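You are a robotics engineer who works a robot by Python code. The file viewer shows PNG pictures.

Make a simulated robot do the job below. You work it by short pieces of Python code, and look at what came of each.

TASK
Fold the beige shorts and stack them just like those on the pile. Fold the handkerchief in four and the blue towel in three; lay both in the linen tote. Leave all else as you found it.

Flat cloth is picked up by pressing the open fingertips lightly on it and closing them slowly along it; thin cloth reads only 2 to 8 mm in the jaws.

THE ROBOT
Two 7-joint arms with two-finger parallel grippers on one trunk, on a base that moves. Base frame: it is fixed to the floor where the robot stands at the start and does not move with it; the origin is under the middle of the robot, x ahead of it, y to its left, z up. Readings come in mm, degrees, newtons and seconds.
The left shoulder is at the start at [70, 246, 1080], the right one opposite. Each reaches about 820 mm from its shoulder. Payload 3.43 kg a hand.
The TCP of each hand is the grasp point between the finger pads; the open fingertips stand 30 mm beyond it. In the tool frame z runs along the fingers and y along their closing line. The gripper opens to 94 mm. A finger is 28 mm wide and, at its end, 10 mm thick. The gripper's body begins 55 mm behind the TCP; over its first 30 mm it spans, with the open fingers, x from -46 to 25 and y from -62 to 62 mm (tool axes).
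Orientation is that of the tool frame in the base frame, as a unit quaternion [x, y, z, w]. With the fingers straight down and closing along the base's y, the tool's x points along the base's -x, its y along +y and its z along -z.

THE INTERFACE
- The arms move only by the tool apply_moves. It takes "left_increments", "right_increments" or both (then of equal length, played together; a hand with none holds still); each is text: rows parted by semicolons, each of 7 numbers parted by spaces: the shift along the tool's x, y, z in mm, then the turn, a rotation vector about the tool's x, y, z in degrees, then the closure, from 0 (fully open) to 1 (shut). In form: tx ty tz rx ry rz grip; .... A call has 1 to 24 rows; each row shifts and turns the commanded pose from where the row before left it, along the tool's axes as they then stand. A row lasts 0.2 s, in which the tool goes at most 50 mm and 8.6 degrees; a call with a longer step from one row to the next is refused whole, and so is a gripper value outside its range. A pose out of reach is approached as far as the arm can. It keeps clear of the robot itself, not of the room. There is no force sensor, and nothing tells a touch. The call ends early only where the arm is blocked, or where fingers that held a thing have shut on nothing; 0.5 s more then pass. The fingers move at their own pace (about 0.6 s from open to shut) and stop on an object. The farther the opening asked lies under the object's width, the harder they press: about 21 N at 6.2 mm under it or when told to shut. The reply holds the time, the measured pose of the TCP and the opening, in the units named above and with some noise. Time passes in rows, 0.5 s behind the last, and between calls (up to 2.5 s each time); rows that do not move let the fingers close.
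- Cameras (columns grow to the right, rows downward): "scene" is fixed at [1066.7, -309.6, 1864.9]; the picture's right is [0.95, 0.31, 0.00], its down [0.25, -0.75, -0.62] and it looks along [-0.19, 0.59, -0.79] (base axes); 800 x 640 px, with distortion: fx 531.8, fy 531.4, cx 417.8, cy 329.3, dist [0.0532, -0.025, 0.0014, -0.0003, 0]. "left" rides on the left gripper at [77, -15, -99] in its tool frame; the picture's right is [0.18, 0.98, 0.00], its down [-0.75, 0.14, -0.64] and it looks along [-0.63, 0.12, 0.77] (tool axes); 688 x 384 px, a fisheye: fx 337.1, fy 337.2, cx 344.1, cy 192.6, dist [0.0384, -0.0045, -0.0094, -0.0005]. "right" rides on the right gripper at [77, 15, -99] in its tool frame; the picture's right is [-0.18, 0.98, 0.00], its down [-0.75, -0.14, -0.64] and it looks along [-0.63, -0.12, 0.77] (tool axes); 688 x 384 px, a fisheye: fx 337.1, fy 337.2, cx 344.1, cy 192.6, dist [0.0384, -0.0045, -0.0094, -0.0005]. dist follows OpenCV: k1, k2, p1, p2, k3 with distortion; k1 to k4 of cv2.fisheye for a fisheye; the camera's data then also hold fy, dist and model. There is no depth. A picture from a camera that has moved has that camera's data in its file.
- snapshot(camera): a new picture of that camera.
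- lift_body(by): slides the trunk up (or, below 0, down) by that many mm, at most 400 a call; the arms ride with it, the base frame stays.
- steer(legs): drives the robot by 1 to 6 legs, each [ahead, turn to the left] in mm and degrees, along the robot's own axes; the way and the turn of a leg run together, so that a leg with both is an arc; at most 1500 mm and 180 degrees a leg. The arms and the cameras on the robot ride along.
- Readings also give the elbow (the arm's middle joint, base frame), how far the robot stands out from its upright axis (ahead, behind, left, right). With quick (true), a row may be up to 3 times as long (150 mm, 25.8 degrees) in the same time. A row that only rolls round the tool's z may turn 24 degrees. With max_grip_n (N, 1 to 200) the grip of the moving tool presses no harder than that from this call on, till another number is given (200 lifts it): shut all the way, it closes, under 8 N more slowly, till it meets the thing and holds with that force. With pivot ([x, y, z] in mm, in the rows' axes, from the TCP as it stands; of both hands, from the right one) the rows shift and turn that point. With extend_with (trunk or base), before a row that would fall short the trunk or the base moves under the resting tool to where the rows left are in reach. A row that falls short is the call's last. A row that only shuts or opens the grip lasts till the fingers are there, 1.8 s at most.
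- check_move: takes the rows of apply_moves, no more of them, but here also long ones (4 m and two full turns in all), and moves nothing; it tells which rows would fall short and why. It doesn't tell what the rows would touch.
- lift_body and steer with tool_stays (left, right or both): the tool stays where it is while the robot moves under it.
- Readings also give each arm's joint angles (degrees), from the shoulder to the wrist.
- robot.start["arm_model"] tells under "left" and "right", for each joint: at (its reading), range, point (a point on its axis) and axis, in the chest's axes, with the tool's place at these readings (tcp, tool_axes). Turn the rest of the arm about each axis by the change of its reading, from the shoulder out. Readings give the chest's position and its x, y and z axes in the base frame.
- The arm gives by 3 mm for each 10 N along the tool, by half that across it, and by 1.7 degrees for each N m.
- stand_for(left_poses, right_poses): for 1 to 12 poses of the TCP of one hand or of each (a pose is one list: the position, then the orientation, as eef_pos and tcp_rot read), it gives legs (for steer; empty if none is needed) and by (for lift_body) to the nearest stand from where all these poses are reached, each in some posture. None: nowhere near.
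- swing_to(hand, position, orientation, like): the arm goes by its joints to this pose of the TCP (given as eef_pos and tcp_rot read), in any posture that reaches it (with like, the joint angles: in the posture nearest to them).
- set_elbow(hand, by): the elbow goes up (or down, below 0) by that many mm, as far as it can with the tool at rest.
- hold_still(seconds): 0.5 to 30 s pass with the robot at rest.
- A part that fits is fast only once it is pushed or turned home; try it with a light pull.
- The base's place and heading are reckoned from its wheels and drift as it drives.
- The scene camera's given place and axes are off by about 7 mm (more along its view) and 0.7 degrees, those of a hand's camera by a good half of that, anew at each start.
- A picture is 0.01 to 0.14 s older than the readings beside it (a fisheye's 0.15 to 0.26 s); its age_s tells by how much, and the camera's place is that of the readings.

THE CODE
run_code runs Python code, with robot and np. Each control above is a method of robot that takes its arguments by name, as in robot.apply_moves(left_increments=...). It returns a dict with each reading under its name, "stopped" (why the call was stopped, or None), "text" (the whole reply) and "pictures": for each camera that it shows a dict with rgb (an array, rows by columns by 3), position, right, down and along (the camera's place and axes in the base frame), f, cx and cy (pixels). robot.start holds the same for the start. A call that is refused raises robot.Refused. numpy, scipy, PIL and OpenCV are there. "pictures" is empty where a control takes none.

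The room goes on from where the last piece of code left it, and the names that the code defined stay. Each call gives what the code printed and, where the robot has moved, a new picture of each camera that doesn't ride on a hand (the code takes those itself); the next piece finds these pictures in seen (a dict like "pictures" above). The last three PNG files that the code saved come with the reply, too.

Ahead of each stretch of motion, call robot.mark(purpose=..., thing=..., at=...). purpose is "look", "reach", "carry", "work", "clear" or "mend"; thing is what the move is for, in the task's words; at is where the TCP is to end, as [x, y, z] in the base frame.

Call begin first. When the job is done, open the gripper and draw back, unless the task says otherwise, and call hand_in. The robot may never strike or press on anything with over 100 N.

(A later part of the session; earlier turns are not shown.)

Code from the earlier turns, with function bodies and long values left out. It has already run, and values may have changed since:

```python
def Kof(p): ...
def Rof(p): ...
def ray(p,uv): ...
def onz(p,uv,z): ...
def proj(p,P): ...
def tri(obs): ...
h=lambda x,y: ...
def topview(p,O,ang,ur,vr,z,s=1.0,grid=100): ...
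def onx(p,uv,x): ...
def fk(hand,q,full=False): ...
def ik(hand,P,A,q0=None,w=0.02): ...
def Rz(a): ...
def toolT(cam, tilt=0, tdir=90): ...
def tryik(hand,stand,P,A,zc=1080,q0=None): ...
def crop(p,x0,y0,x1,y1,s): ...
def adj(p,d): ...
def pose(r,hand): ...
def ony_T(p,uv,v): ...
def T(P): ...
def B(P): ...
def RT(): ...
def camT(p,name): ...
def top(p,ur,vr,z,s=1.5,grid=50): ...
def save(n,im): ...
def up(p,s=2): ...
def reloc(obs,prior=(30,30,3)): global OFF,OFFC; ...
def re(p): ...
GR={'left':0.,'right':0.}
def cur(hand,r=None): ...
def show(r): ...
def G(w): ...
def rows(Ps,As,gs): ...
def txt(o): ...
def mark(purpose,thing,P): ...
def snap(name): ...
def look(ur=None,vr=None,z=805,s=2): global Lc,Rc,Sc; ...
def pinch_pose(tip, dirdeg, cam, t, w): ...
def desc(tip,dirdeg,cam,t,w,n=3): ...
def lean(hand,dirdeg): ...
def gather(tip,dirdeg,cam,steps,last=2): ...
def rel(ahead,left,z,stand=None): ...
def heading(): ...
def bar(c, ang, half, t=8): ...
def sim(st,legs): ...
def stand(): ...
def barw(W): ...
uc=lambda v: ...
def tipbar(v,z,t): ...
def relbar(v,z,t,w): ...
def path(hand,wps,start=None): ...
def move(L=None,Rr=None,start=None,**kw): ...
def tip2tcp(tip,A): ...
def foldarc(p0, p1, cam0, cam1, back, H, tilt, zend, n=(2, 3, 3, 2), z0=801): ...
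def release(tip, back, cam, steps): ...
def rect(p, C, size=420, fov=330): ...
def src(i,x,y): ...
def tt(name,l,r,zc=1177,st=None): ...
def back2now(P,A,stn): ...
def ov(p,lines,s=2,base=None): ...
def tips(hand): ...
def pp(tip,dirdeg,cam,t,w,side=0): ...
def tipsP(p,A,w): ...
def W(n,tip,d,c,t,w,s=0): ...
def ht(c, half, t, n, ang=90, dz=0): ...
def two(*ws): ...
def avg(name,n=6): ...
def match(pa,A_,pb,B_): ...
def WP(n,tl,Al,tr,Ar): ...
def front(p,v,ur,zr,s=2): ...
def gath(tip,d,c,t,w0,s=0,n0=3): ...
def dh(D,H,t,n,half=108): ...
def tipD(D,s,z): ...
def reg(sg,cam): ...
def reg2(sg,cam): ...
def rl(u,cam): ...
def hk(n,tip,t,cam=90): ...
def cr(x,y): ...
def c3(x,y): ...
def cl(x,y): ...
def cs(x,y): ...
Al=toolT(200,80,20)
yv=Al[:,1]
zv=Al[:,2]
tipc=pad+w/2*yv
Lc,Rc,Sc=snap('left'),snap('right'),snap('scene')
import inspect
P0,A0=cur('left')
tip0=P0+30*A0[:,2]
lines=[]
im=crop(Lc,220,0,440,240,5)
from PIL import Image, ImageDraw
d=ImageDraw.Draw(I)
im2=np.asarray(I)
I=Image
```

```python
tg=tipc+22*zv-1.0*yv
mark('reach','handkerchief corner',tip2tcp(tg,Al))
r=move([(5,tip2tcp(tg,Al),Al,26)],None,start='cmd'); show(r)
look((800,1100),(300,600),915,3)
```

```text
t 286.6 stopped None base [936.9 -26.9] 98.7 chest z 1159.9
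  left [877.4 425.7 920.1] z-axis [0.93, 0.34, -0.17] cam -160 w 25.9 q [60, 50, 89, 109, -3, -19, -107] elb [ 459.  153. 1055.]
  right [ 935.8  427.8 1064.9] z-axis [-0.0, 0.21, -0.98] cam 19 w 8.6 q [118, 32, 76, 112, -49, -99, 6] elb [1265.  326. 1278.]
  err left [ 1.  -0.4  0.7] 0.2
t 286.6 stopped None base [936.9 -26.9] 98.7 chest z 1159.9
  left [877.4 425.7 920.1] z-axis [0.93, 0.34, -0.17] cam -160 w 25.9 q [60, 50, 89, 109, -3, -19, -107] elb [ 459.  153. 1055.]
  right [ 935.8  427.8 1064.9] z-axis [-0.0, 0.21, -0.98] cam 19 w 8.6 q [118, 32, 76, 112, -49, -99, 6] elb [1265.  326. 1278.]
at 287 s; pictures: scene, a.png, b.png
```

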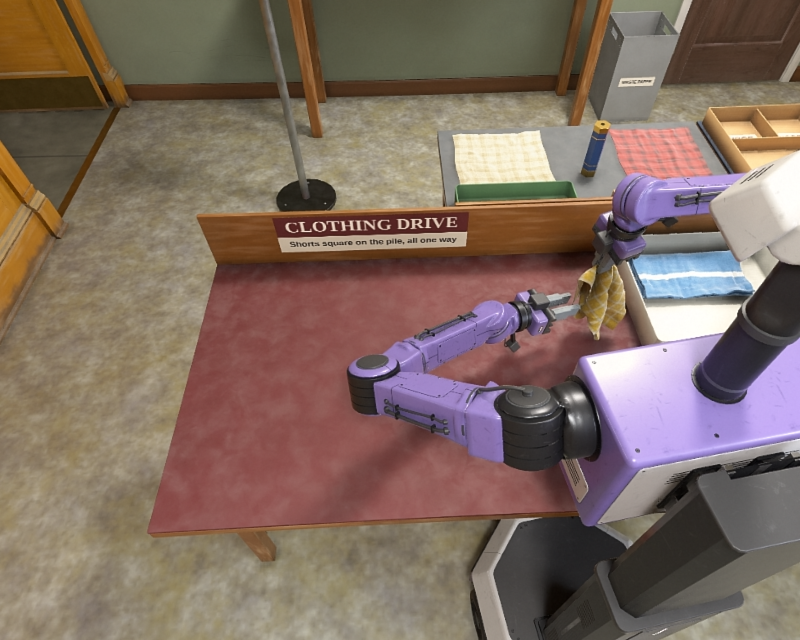

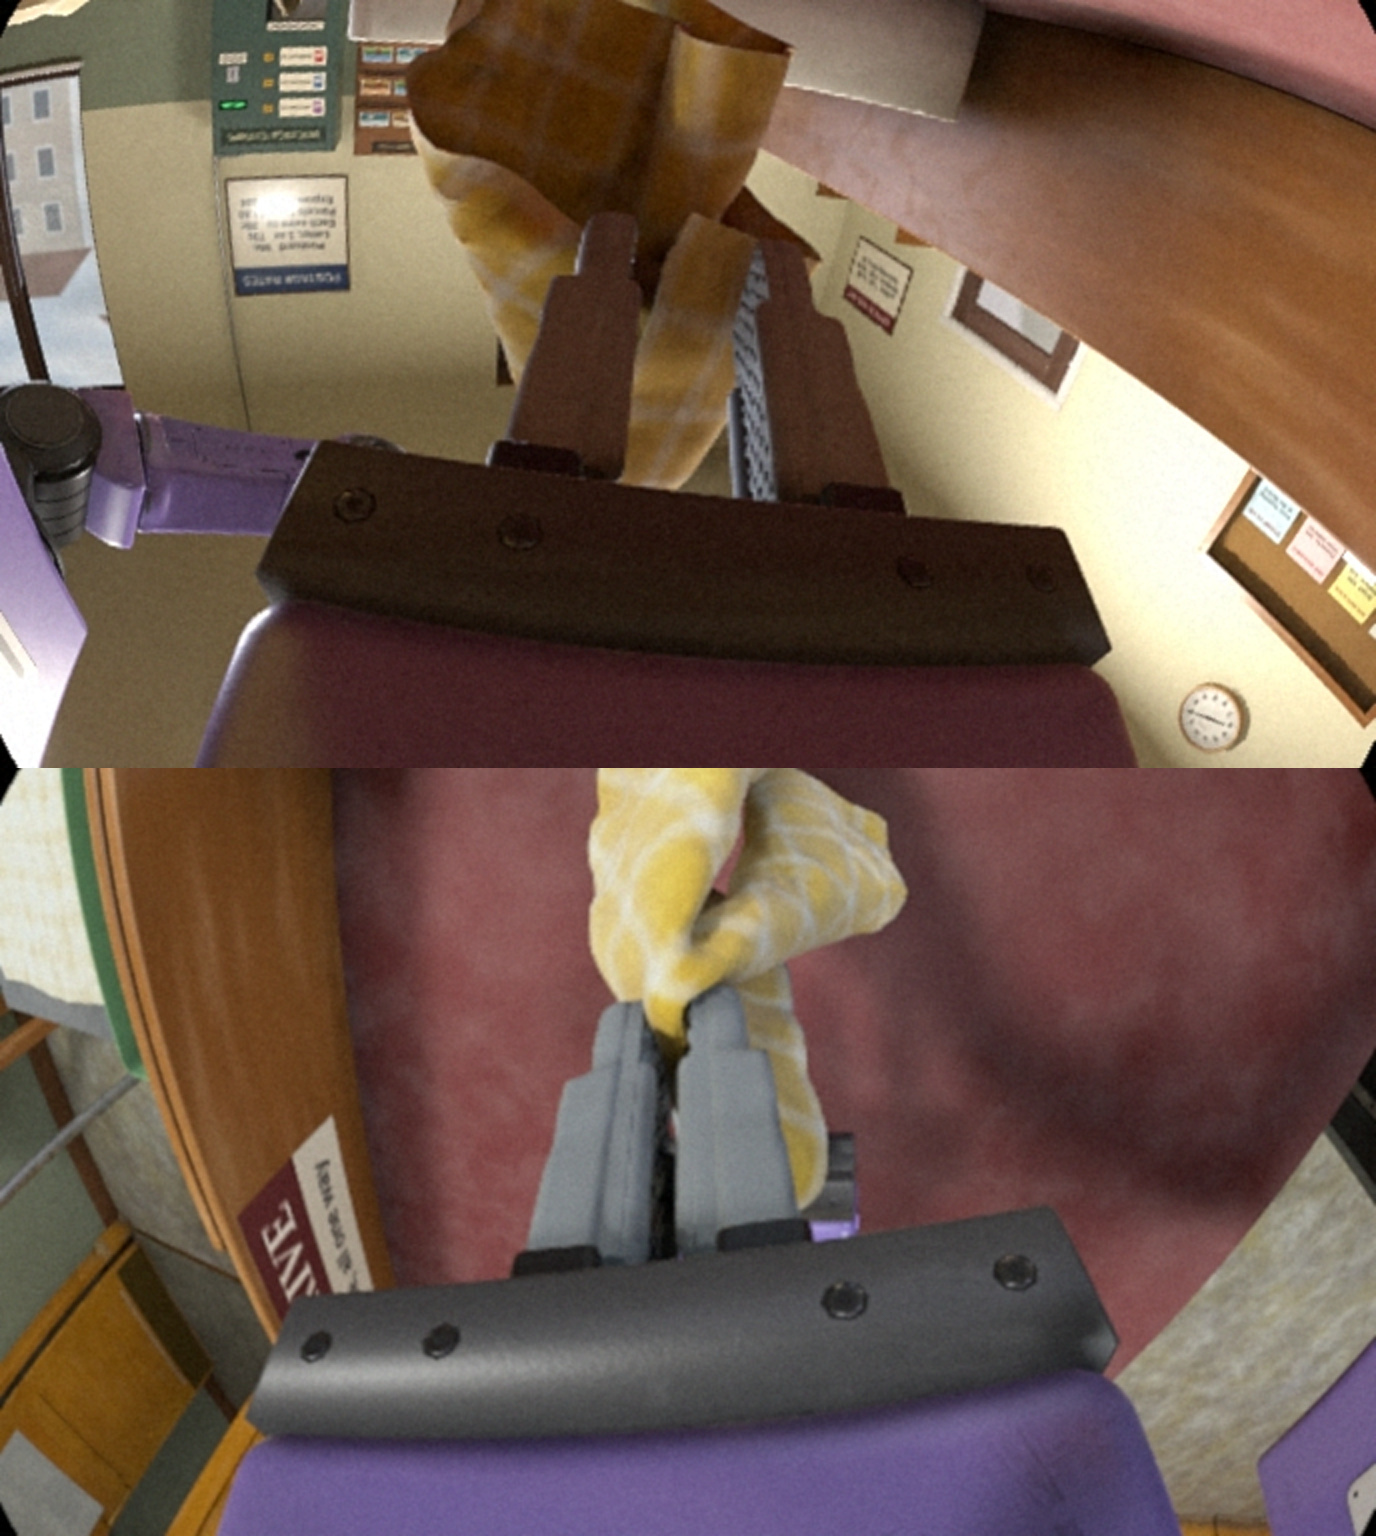

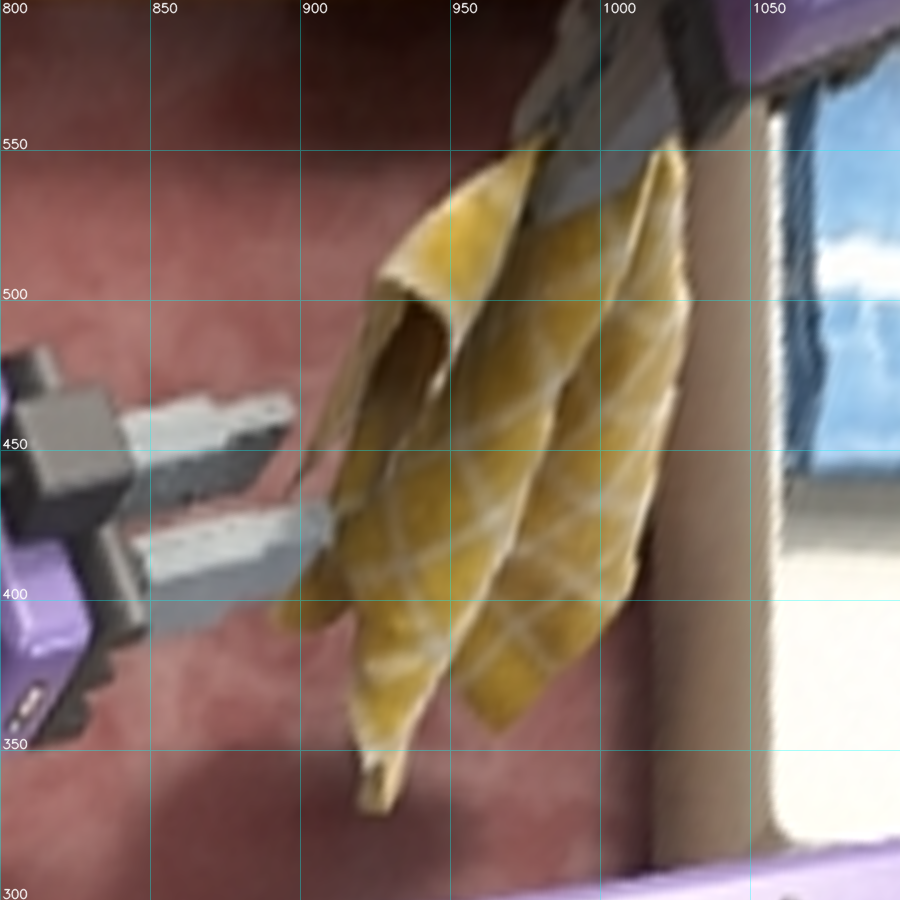

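```python
look()
save('a',crop(Lc,260,60,440,260,6)); save('b',crop(Sc,535,250,635,350,10)); save('c',crop(Rc,280,0,470,260,5))
P0,A0=cur('left'); tip0=P0+30*A0[:,2]
Sc2={**Sc,'position':np.array(Sc['position'])+[7,-2,0]}
for y in(-18,18):
  for x in (-10,10): print(y,x,(proj(Sc2,tip0+y*A0[:,1]+x*A0[:,0])-[535,250])*10,(proj(Lc,tip0+y*A0[:,1]+x*A0[:,0])-[260,60])*6)
```

```text
-18 -10 [[439.2 547. ]] [[266.1 553.4]]
-18 10 [[405.9 606.4]] [[296.5 329.3]]
18 -10 [[352.3 437.6]] [[711. 620.]]
18 10 [[320.5 497.4]] [[773.2 406.3]]
at 287 s; pictures: a.png, b.png, c.png
```

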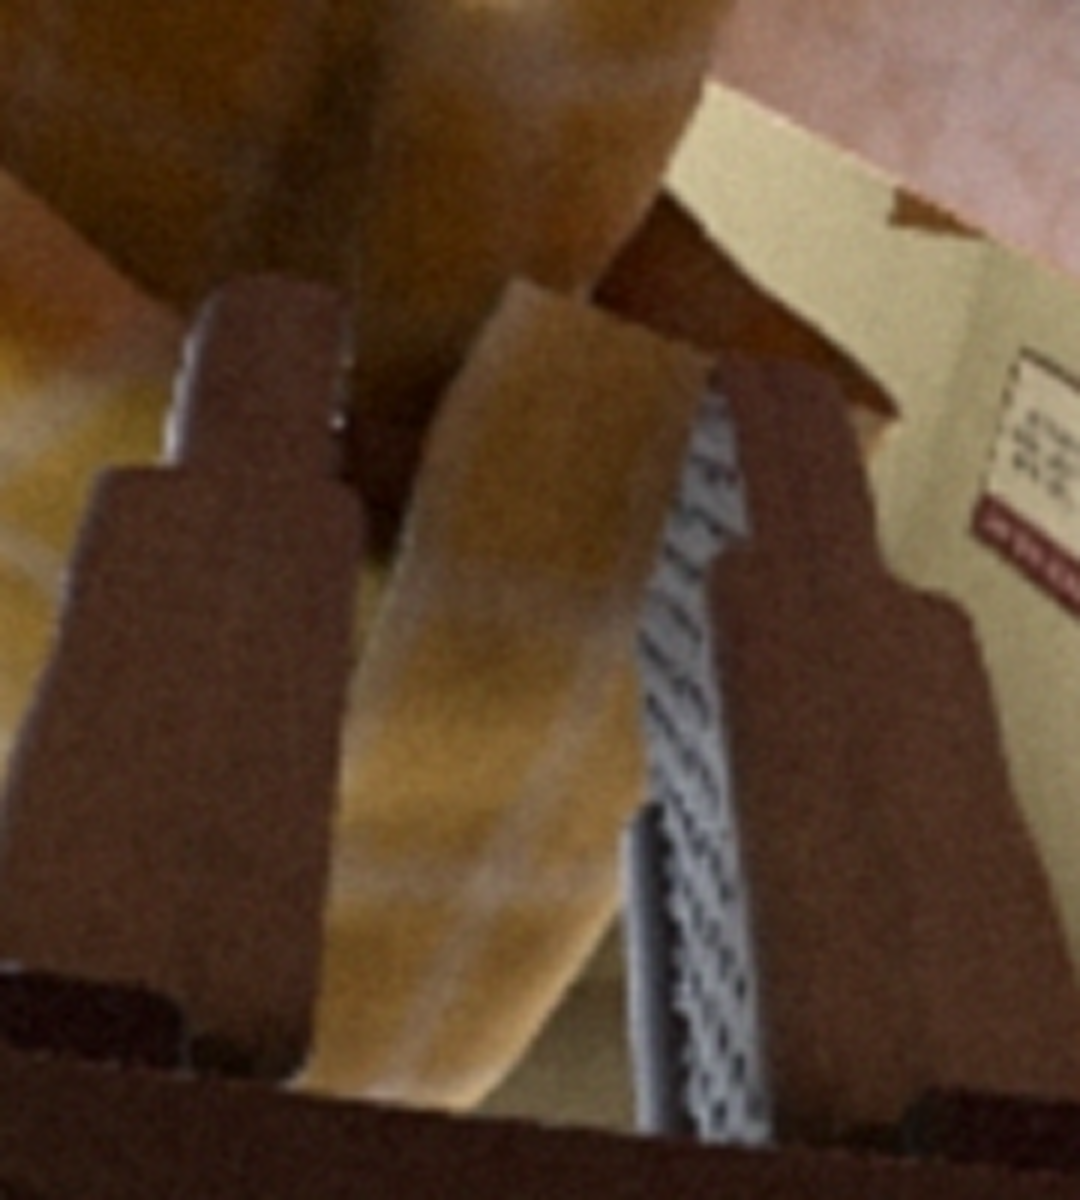

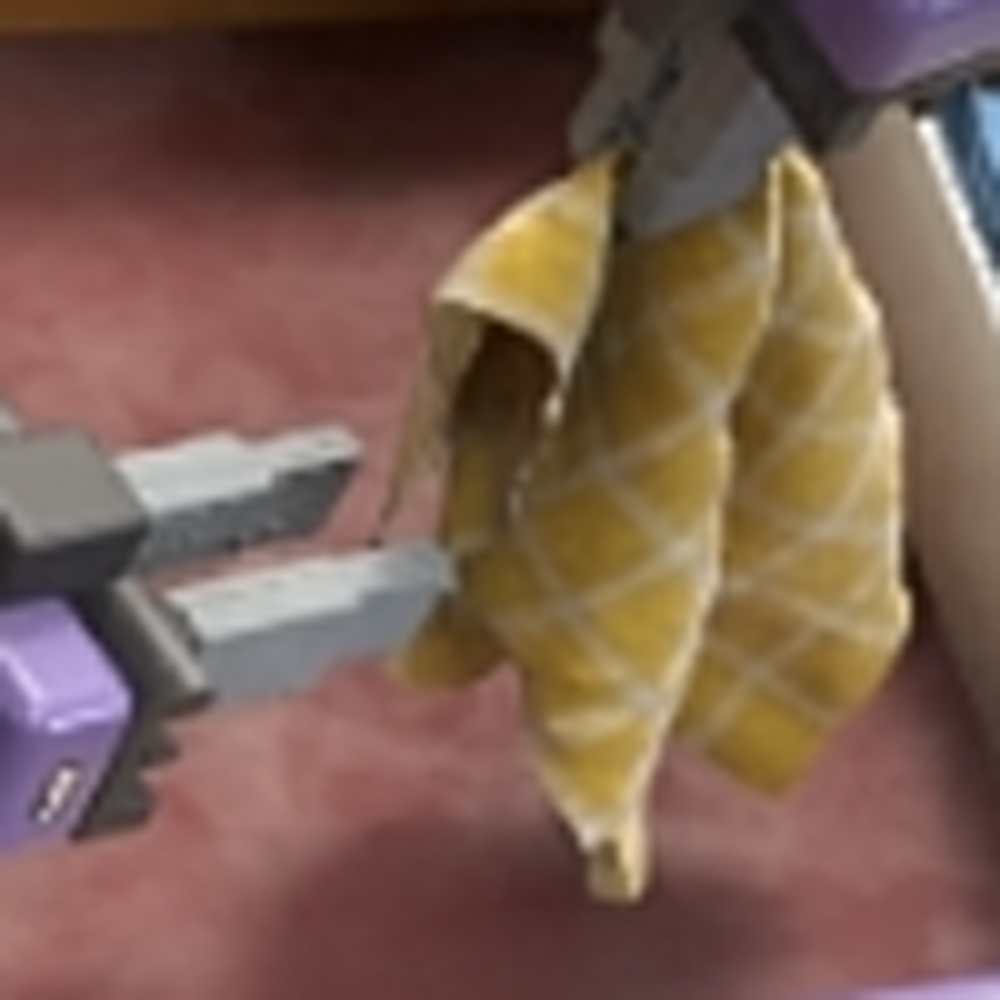

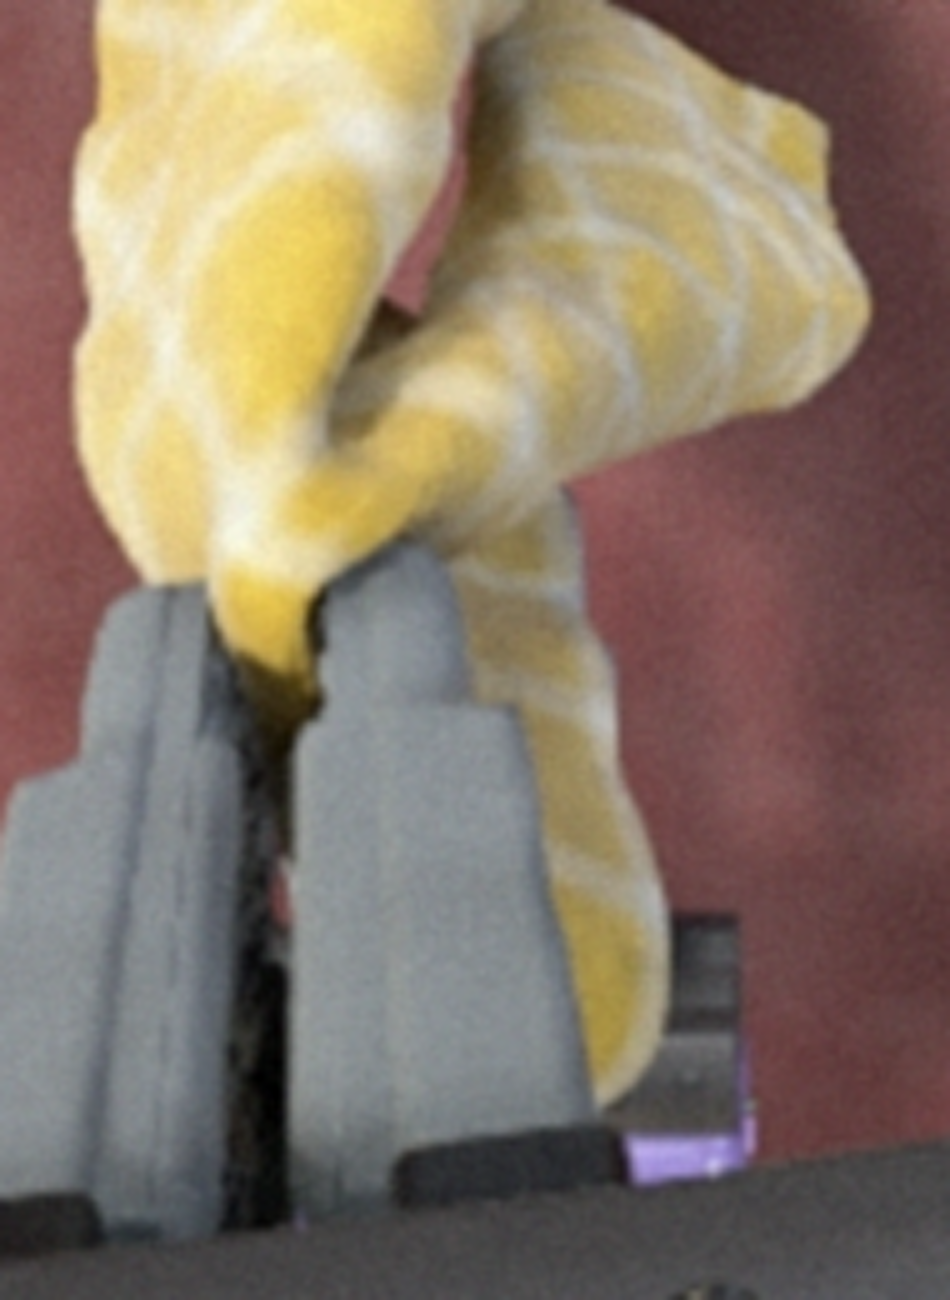

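```python
Lp=lambda x,y:(260+x/6,60+y/6); Sp=lambda x,y:(535+x/10,250+y/10)
def tl(X): return ((np.array(X)-tip0)@A0).round(1)
Sl=np.array([Sp(440,300),Sp(415,420),Sp(392,490),Sp(375,545),Sp(345,630)])
Bd=np.vstack([np.linspace(Sl[i],Sl[i+1],20) for i in range(len(Sl)-1)])
for a in [(515,278),(430,430),(380,620),(345,720),(715,360),(895,415),(640,870),(480,1090)]:
    res=[tri([(Lc,Lp(*a)),(Sc2,b)]) for b in Bd]; k=int(np.argmin([x[1][0] for x in res])); print(a,((Bd[k]-[535,250])*10).round(),res[k],tl(res[k][0]))
save('a',crop(Lc,170,0,450,250,5))
```

```text
(515, 278) [364. 576.] (array([904.8, 432.8, 898.8]), [0.1, 0.1]) [16.1 -2.8  1.4]
(430, 430) [367. 567.] (array([901.6, 426.7, 909.6]), [0.0, 0.0]) [ 6.4 -7.3 -5.5]
(380, 620) [379. 531.] (array([900.7, 425.1, 924.7]), [0.1, 0.1]) [-8.2 -8.6 -9.5]
(345, 720) [384. 516.] (array([899.4, 423. , 932.4]), [0.0, 0.0]) [-15.5 -10.1 -12.7]
(715, 360) [399. 468.] (array([916.5, 457.8, 908.1]), [0.0, 0.0]) [ 3.6 16.7 19. ]
(895, 415) [429. 351.] (array([928.3, 486.5, 916.6]), [0.2, 0.2]) [-8.4 39.6 38.2]
(640, 870) [437. 313.] (array([914.1, 461.1, 958.3]), [0.0, 0.0]) [-45.6  20.6   9.3]
(480, 1090) [437. 313.] (array([905.9, 444.7, 976.5]), [0.0, 0.0]) [-61.3   8.   -6.9]
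at 287 s; pictures: a.png
```

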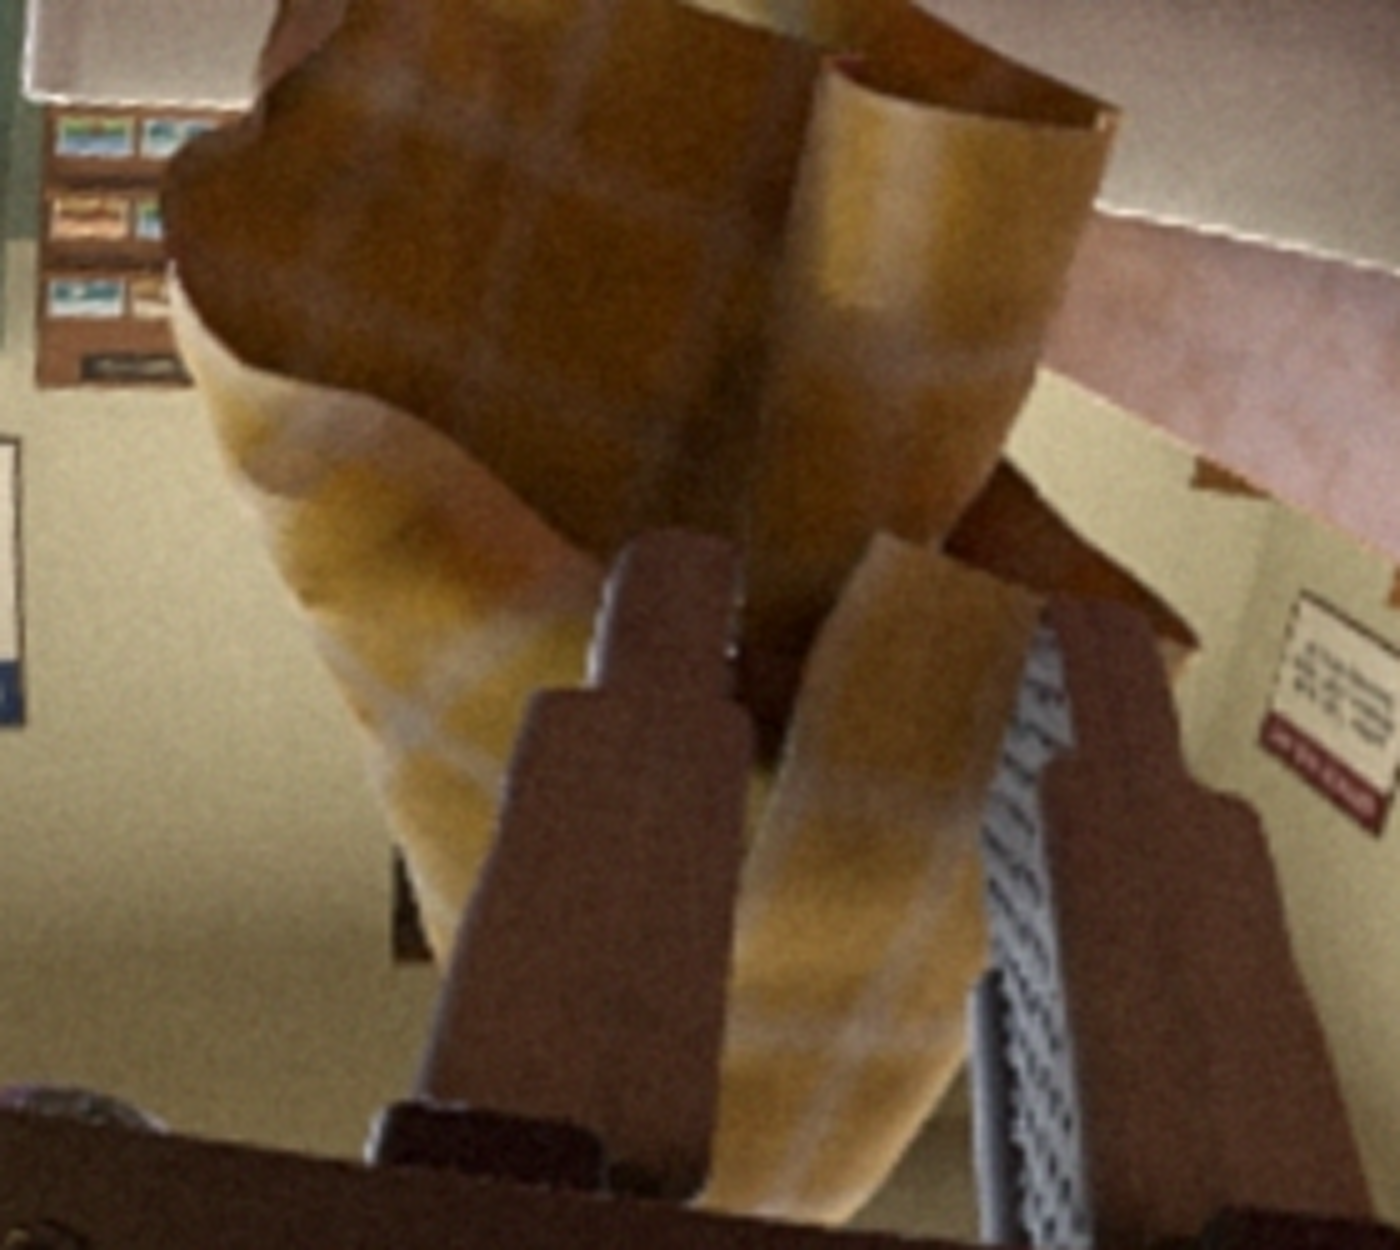

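```python
w=40
tg2=tg+6*yv+[0,0,-8]; tg3=tg2+12*zv+[0,0,1]
mark('reach','handkerchief corner',tip2tcp(tg3,Al))
r=move([(3,tip2tcp(tg2,Al),Al,w),(3,tip2tcp(tg3,Al),Al,w)],None,start='cmd'); show(r)
look()
P0,A0=cur('left'); tip0=P0+30*A0[:,2]; Sc2={**Sc,'position':np.array(Sc['position'])+[7,-2,0]}
save('a',crop(Lc,230,0,470,250,5)); save('b',crop(Sc,535,250,635,350,10))
```

```text
t 288.6 stopped None base [936.9 -26.9] 98.7 chest z 1159.9
  left [886.2 435.3 911.1] z-axis [0.93, 0.34, -0.17] cam -160 w 40.1 q [59, 47, 90, 105, -3, -19, -107] elb [ 469.  162. 1048.]
  right [ 935.8  427.8 1064.9] z-axis [-0.0, 0.21, -0.98] cam 19 w 8.6 q [118, 32, 76, 112, -49, -99, 6] elb [1265.  326. 1278.]
  err left [ 0.7 -0.5  0.8] 0.2
t 288.6 stopped None base [936.9 -26.9] 98.7 chest z 1159.9
  left [886.2 435.3 911.1] z-axis [0.93, 0.34, -0.17] cam -160 w 40.1 q [59, 47, 90, 105, -3, -19, -107] elb [ 469.  162. 1048.]
  right [ 935.8  427.8 1064.9] z-axis [-0.0, 0.21, -0.98] cam 19 w 8.6 q [118, 32, 76, 112, -49, -99, 6] elb [1265.  326. 1278.]
at 289 s; pictures: scene, a.png, b.png
```

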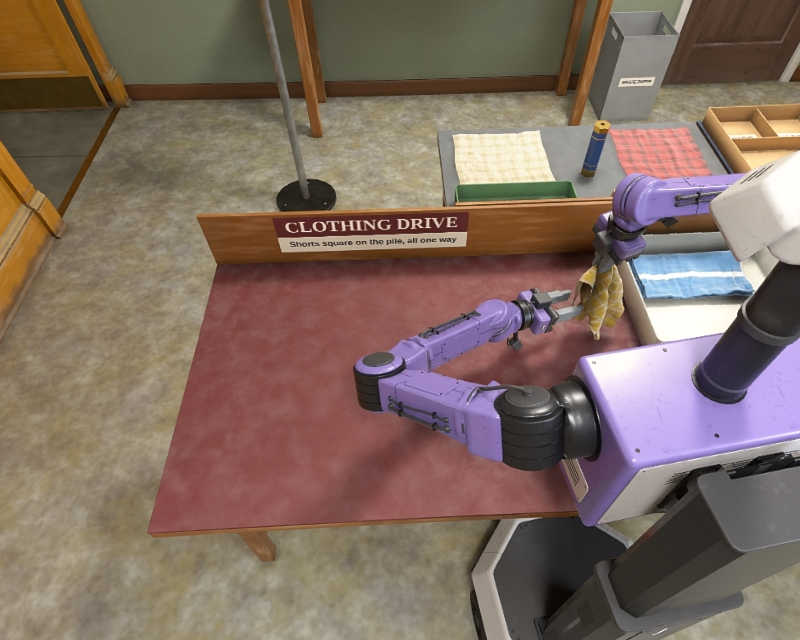

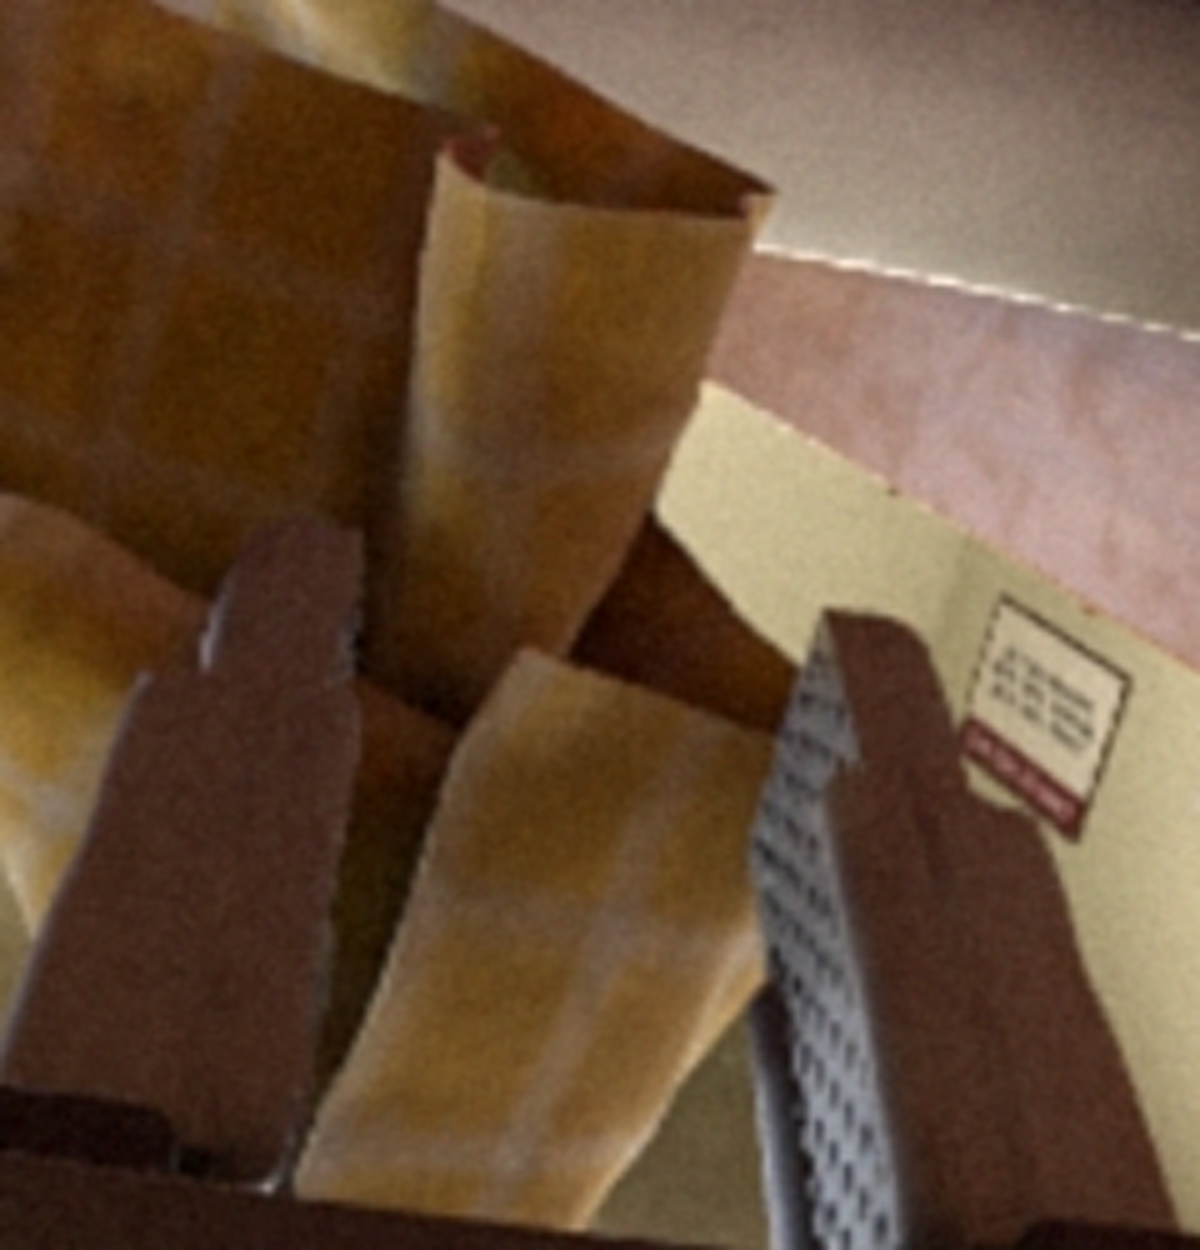

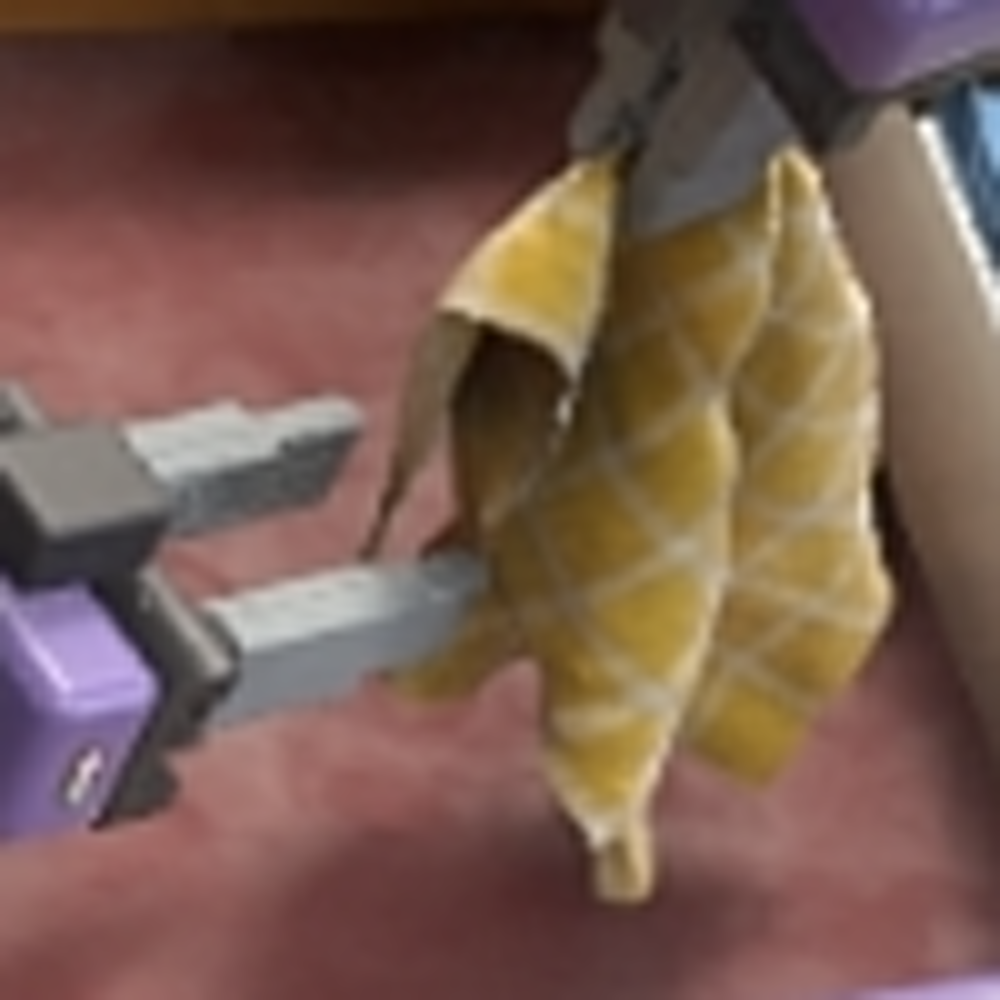

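```python
Lp=lambda x,y:(230+x/5,y/5)
Sl=np.array([Sp(445,315),Sp(415,440),Sp(392,495),Sp(365,558),Sp(335,630)])
Bd=np.vstack([np.linspace(Sl[i],Sl[i+1],20) for i in range(len(Sl)-1)])
for a in [(525,650),(460,740),(410,890),(370,1020),(300,1170),(770,740)]:
    res=[tri([(Lc,Lp(*a)),(Sc2,b)]) for b in Bd]; k=int(np.argmin([x[1][0] for x in res])); print(a,((Bd[k]-[535,250])*10).round(),res[k],tl(res[k][0]))
print('E')
for a in [(360,680),(460,725),(360,800),(440,790)]:
  for b in [(420,555),(460,520),(485,525)]:
    X,e=tri([(Lc,Lp(*a)),(Sc2,Sp(*b))]); print(a,b,X,e,tl(X))
g=crop(Lc,270,110,370,200,12).astype(float); save('a',np.clip(255*(g/160)**.7,0,255).astype(np.uint8))
```

```text
(525, 650) [360. 569.] (array([904.8, 435.8, 897.8]), [0.0, 0.0]) [ 10.1  -5.8 -10.4]
(460, 740) [360. 569.] (array([901.9, 430.2, 904.8]), [0.0, 0.0]) [  4.  -10.1 -16.1]
(410, 890) [372. 541.] (array([900.9, 427.5, 918.2]), [0.1, 0.1]) [ -8.9 -12.4 -20.3]
(370, 1020) [385. 512.] (array([900.5, 425.5, 931. ]), [0.0, 0.0]) [-21.3 -14.1 -23.5]
(300, 1170) [394. 489.] (array([898.1, 419.9, 945.3]), [0.1, 0.1]) [-34.6 -18.5 -30.1]
(770, 740) [426. 394.] (array([925.1, 474.7, 914.8]), [0.0, 0.0]) [-12.2  23.6  18.7]
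E
(360, 680) (420, 555) [916.3 428.4 907.3] [2.9, 2.9] [ -0.7 -16.8  -3.9]
(360, 680) (460, 520) [926.1 432.9 912.2] [4.3, 4.3] [ -7.3 -16.    5.9]
(360, 680) (485, 525) [930.8 432.7 912.8] [2.4, 2.4] [ -8.7 -17.7  10. ]
(460, 725) (420, 555) [914.8 433.4 907.9] [1.9, 1.9] [ -1.3 -11.6  -3.7]
(460, 725) (460, 520) [924.6 438.3 912.8] [0.9, 0.9] [ -8.  -10.3   6.2]
(460, 725) (485, 525) [929.  438.2 913.5] [2.9, 2.9] [ -9.4 -12.   10.2]
(360, 800) (420, 555) [912.2 425.6 915.1] [0.2, 0.2] [ -7.5 -18.  -10. ]
(360, 800) (460, 520) [921.7 429.9 920.5] [0.9, 0.9] [-14.7 -17.3  -0.7]
(360, 800) (485, 525) [926.1 429.5 921.4] [1.1, 1.1] [-16.3 -19.1   3.1]
(440, 790) (420, 555) [912.4 430.6 912.6] [2.9, 2.9] [ -5.4 -13.4  -7.6]
(440, 790) (460, 520) [922.  435.3 917.8] [1.9, 1.9] [-12.4 -12.3   1.9]
(440, 790) (485, 525) [926.4 435.  918.7] [4.0, 4.0] [-13.9 -14.    5.7]
at 289 s; pictures: a.png
```

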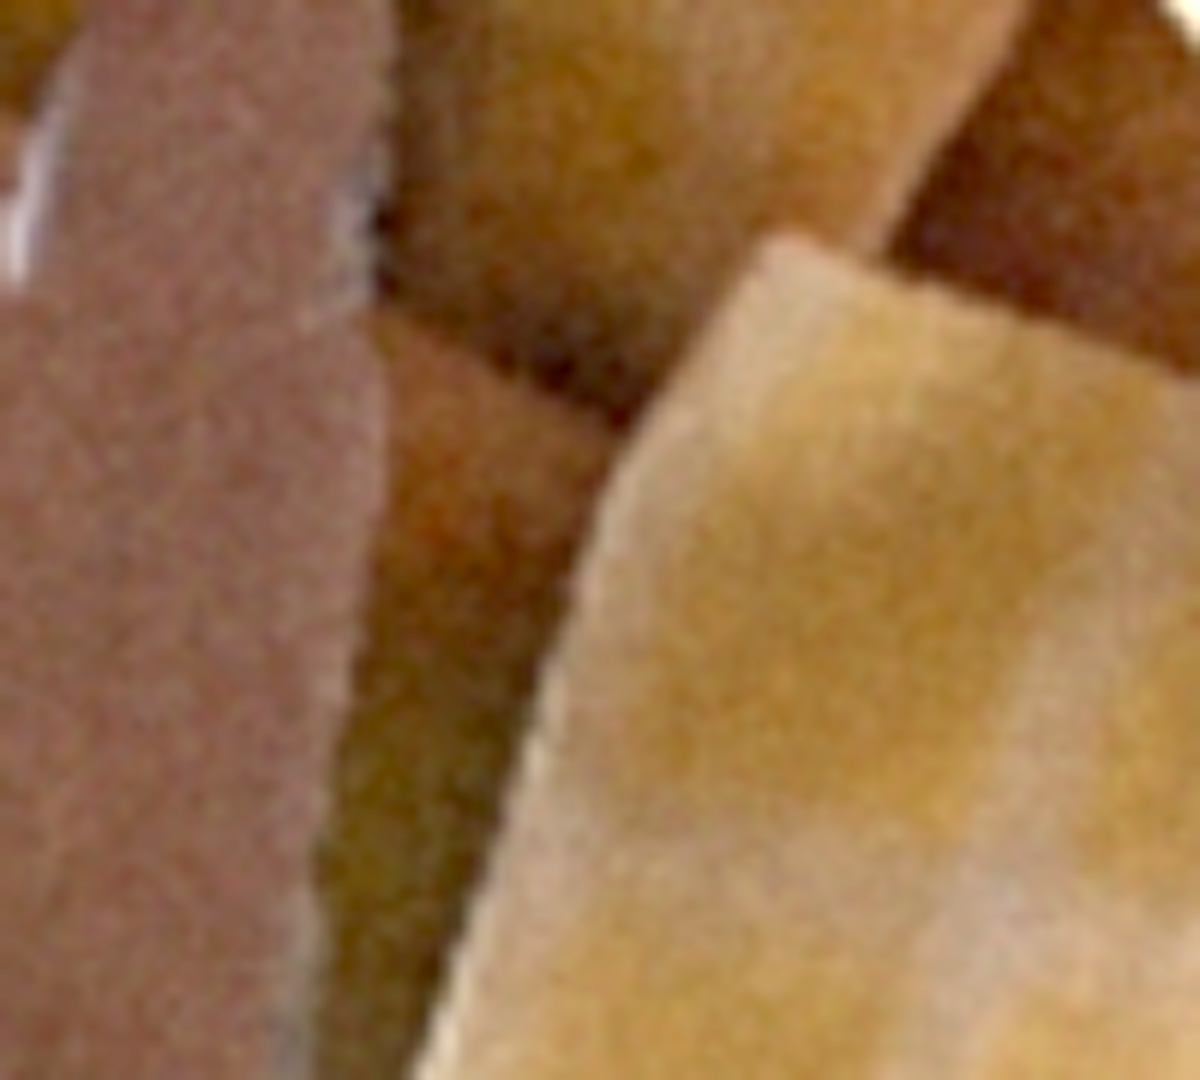

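```python
tg4=tg3-2*zv+[0,0,-1]
mark('reach','handkerchief corner',tip2tcp(tg4,Al))
r=move([(1,tip2tcp(tg4,Al),Al,32),(3,None,None,6),(2,None,None,0),(1,None,None,0)],None,start='cmd'); show(r)
look()
P0,A0=cur('left'); tip0=P0+30*A0[:,2]; Sc2={**Sc,'position':np.array(Sc['position'])+[7,-2,0]}
save('a',crop(Lc,230,0,470,250,5)); save('b',crop(Sc,535,250,635,350,10))
```

```text
t 291.9 stopped None base [936.9 -26.9] 98.7 chest z 1159.9
  left [884.2 434.  910.3] z-axis [0.93, 0.34, -0.17] cam -159 w 1.9 q [59, 47, 90, 106, -3, -20, -108] elb [ 468.  160. 1048.]
  right [ 935.8  427.8 1064.9] z-axis [-0.0, 0.21, -0.98] cam 19 w 8.6 q [118, 32, 76, 112, -49, -99, 6] elb [1265.  326. 1278.]
  err left [ 0.5 -1.1  0.6] 0.2
t 291.9 stopped None base [936.9 -26.9] 98.7 chest z 1159.9
  left [884.2 434.  910.3] z-axis [0.93, 0.34, -0.17] cam -159 w 1.9 q [59, 47, 90, 106, -3, -20, -108] elb [ 468.  160. 1048.]
  right [ 935.8  427.8 1064.9] z-axis [-0.0, 0.21, -0.98] cam 19 w 8.6 q [118, 32, 76, 112, -49, -99, 6] elb [1265.  326. 1278.]
at 292 s; pictures: scene, a.png, b.png
```

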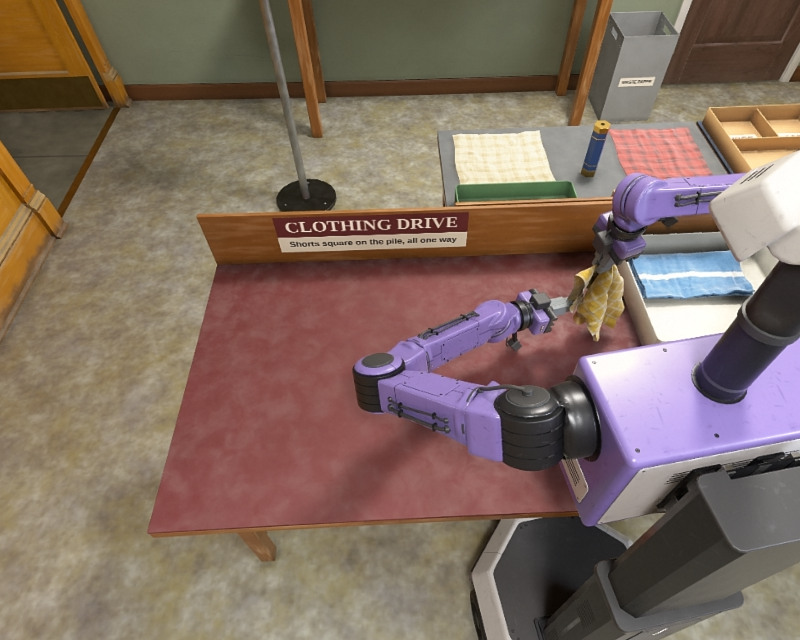

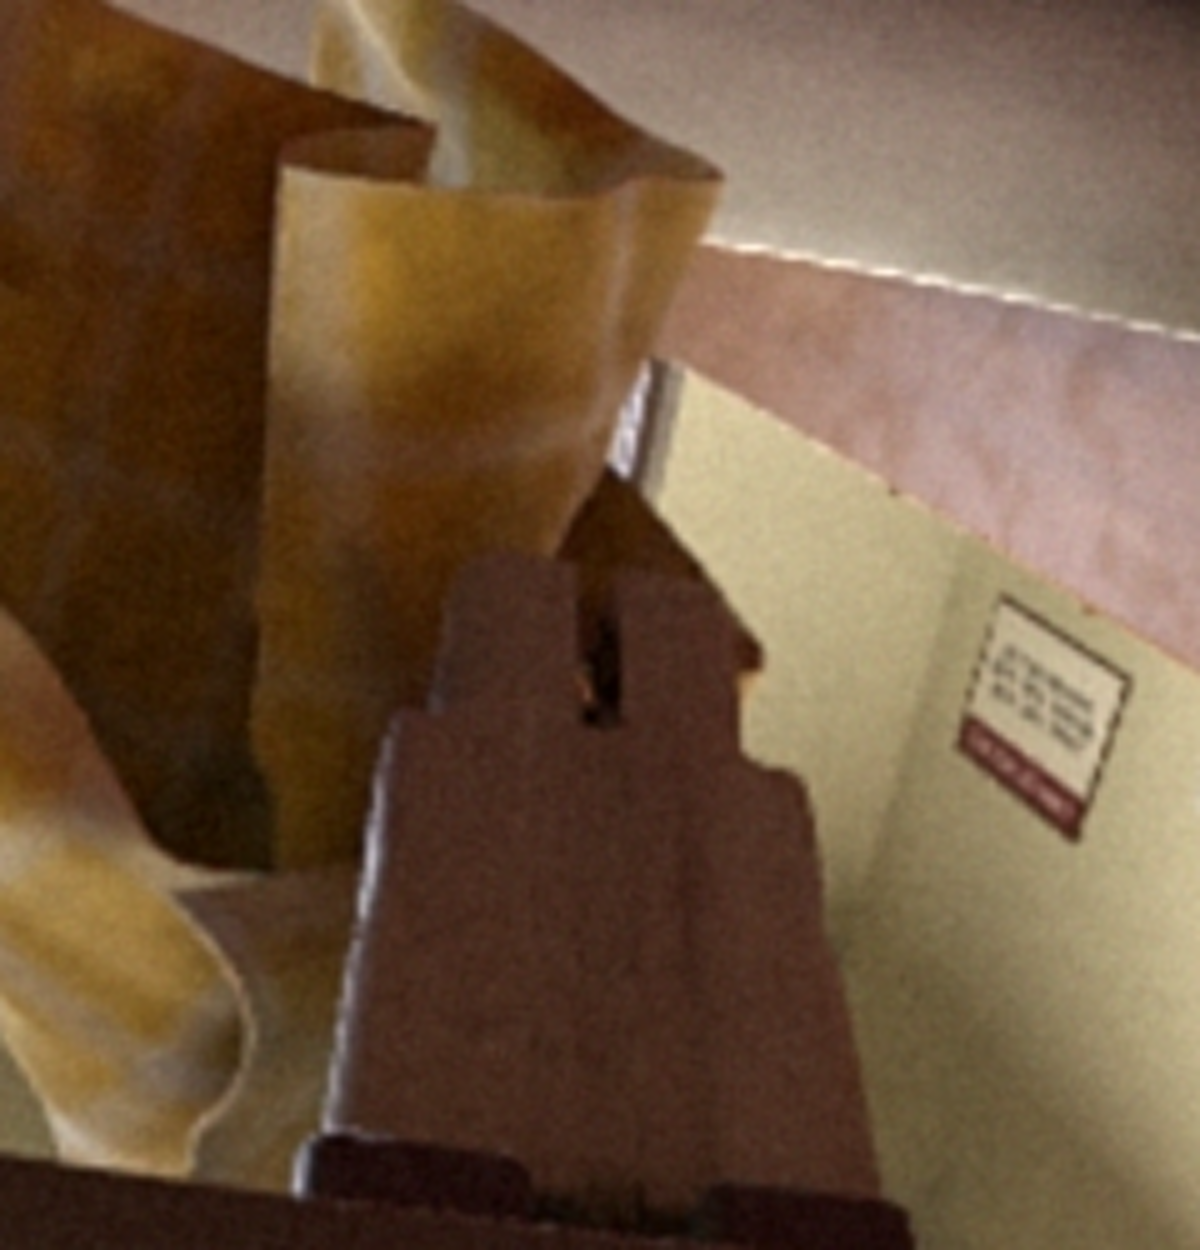

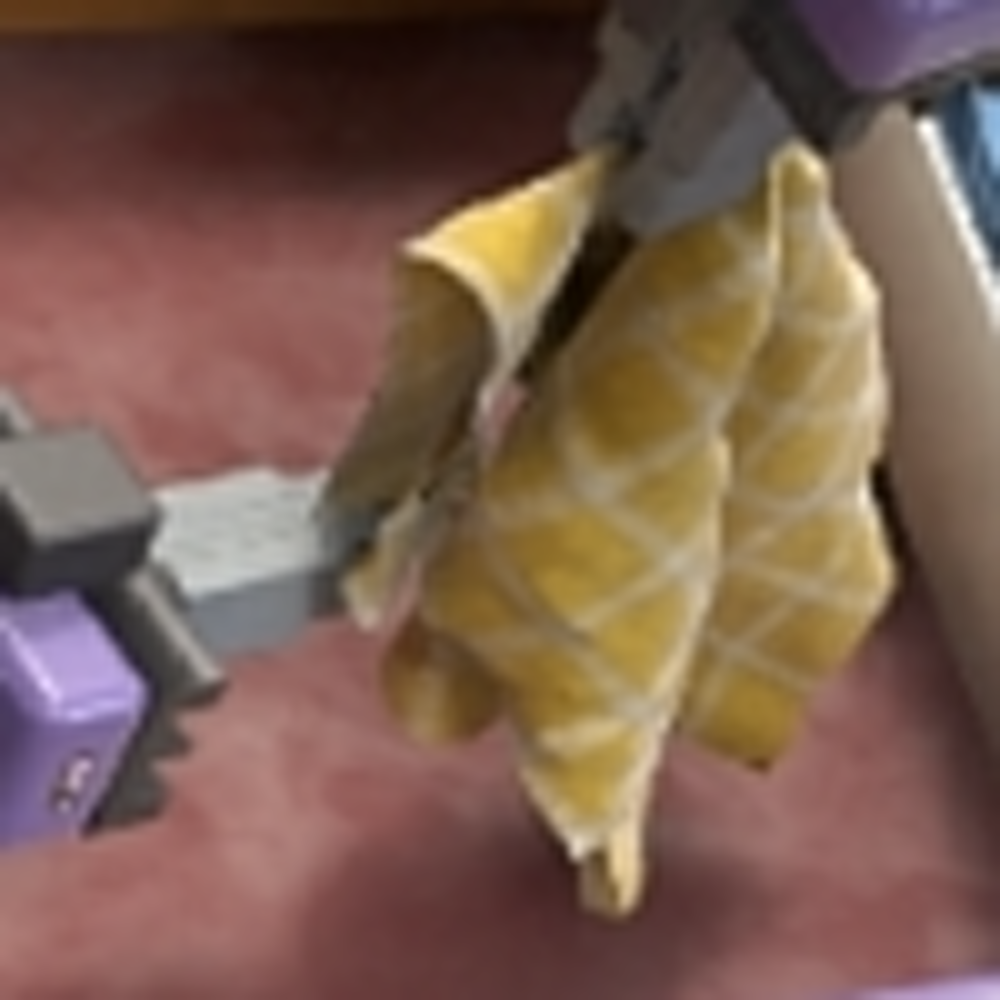

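```python
stn=stand(); print(stn)
am=robot.start['arm_model']; print([j['range'] for j in am['left']['joints']] if 'joints' in am['left'] else am['left'])
for zc in(1160,1260,1340):
  print('zc',zc)
  for tilt in(80,60,45,30,0):
    QQ={'left':np.array([59,47,90,106,-3,-20,-108.]),'right':np.array([118,32,76,112,-49,-99,6.])}
    tt(f'tilt{tilt}',((830,400,1250),toolT(200,tilt,20)),((860,400,965),toolT(-10,80,170)),zc,stn)
```

```text
(np.float64(936.8701944652514), np.float64(-26.869883859766198), np.float64(98.67344142997051))
{'at': [149.49, 78.03, 34.6, 112.26, -44.32, -108.61, 63.6], 'range': [[-66.0, 170.0], [-23.0, 147.0], [-147.0, 147.0], [2.0, 144.0], [-164.0, 164.0], [-164.0, 164.0], [-172.0, 172.0]], 'point': [[69.8, 176.9, 0.1], [69.8, 246.1, 0.1], [79.0, 331.1, 15.6], [129.7, 525.9, 53.7], [237.6, 500.1, 58.0], [437.2, 391.1, 55.5], [437.2, 391.1, 0.5]], 'axis': [[0.0, -1.0, -0.0001], [-0.8616, -0.0001, 0.5075], [-0.1052, -0.9783, -0.1787], [0.0806, 0.1708, -0.982], [-0.8775, 0.4795, 0.0114], [-0.7749, -0.3868, 0.5], [0.0002, -0.0008, 1.0]], 'slides': [False, False, False, False, False, False, False], 'tcp': [437.2, 391.2, -134.5], 'tool_axes': [[-1.0, -0.0017, 0.0002], [-0.0017, 1.0, 0.0008], [-0.0002, 0.0008, -1.0]]}
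zc 1160
tilt80     l [111, 69, 90, 123, -17, -37, -36] e0.0 el[407, 85, 1207]  r [46, 60, 107, 126, -65, -10, -52] e0.1 el[1384, 242, 1047]
tilt60     l [128, 60, 83, 115, -22, -58, -12] e0.0 el[428, 104, 1260]  r [46, 60, 107, 126, -65, -10, -52] e0.1 el[1384, 242, 1047]
tilt45     l [141, 50, 73, 107, -15, -72, -5] e0.0 el[461, 112, 1316]  r [46, 60, 107, 126, -65, -10, -52] e0.1 el[1384, 242, 1047]
tilt30     l [151, 37, 63, 98, -5, -85, -2] e0.0 el[513, 114, 1370]  r [46, 60, 107, 126, -65, -10, -52] e0.1 el[1384, 242, 1047]
tilt0      l [158, 9, 50, 78, 16, -115, 5] e0.0 el[641, 126, 1421]  r [46, 60, 107, 126, -65, -10, -52] e0.1 el[1384, 242, 1047]
zc 1260
tilt80     l [97, 73, 87, 129, -16, -30, -56] e0.0 el[401, 77, 1273]  r [74, 51, 62, 113, -119, 25, -12] e0.0 el[1345, 301, 1190]
tilt60     l [116, 65, 80, 124, -34, -47, -20] e0.0 el[414, 100, 1320]  r [74, 51, 62, 113, -119, 25, -12] e0.0 el[1345, 301, 1190]
tilt45     l [133, 55, 68, 119, -29, -58, -10] e0.0 el[442, 115, 1381]  r [74, 51, 62, 113, -119, 25, -12] e0.0 el[1345, 301, 1190]
tilt30     l [150, 39, 53, 111, -15, -66, -11] e0.0 el[502, 114, 1460]  r [74, 51, 62, 113, -119, 25, -12] e0.0 el[1345, 301, 1190]
tilt0      l [156, 11, 47, 94, 2, -93, -3] e0.0 el[628, 135, 1515]  r [74, 51, 62, 113, -119, 25, -12] e0.0 el[1345, 301, 1190]
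zc 1340
tilt80     l [85, 72, 86, 128, -11, -26, -75] e0.0 el[402, 79, 1328]  r [66, 43, 60, 99, -126, 35, -13] e0.0 el[1314, 307, 1231]
tilt60     l [111, 66, 71, 127, -40, -36, -30] e0.0 el[411, 101, 1382]  r [66, 43, 60, 99, -126, 35, -13] e0.0 el[1314, 307, 1231]
tilt45     l [128, 56, 61, 124, -39, -46, -16] e0.0 el[437, 122, 1443]  r [66, 43, 60, 99, -126, 35, -13] e0.0 el[1314, 307, 1231]
tilt30     l [145, 39, 48, 118, -26, -53, -15] e0.0 el[496, 132, 1524]  r [66, 43, 60, 99, -126, 35, -13] e0.0 el[1314, 307, 1231]
tilt0      l [153, 8, 42, 102, -4, -76, -9] e0.0 el[641, 149, 1589]  r [66, 43, 60, 99, -126, 35, -13] e0.0 el[1314, 307, 1231]
at 292 s; pictures: none, as the robot has not moved
```

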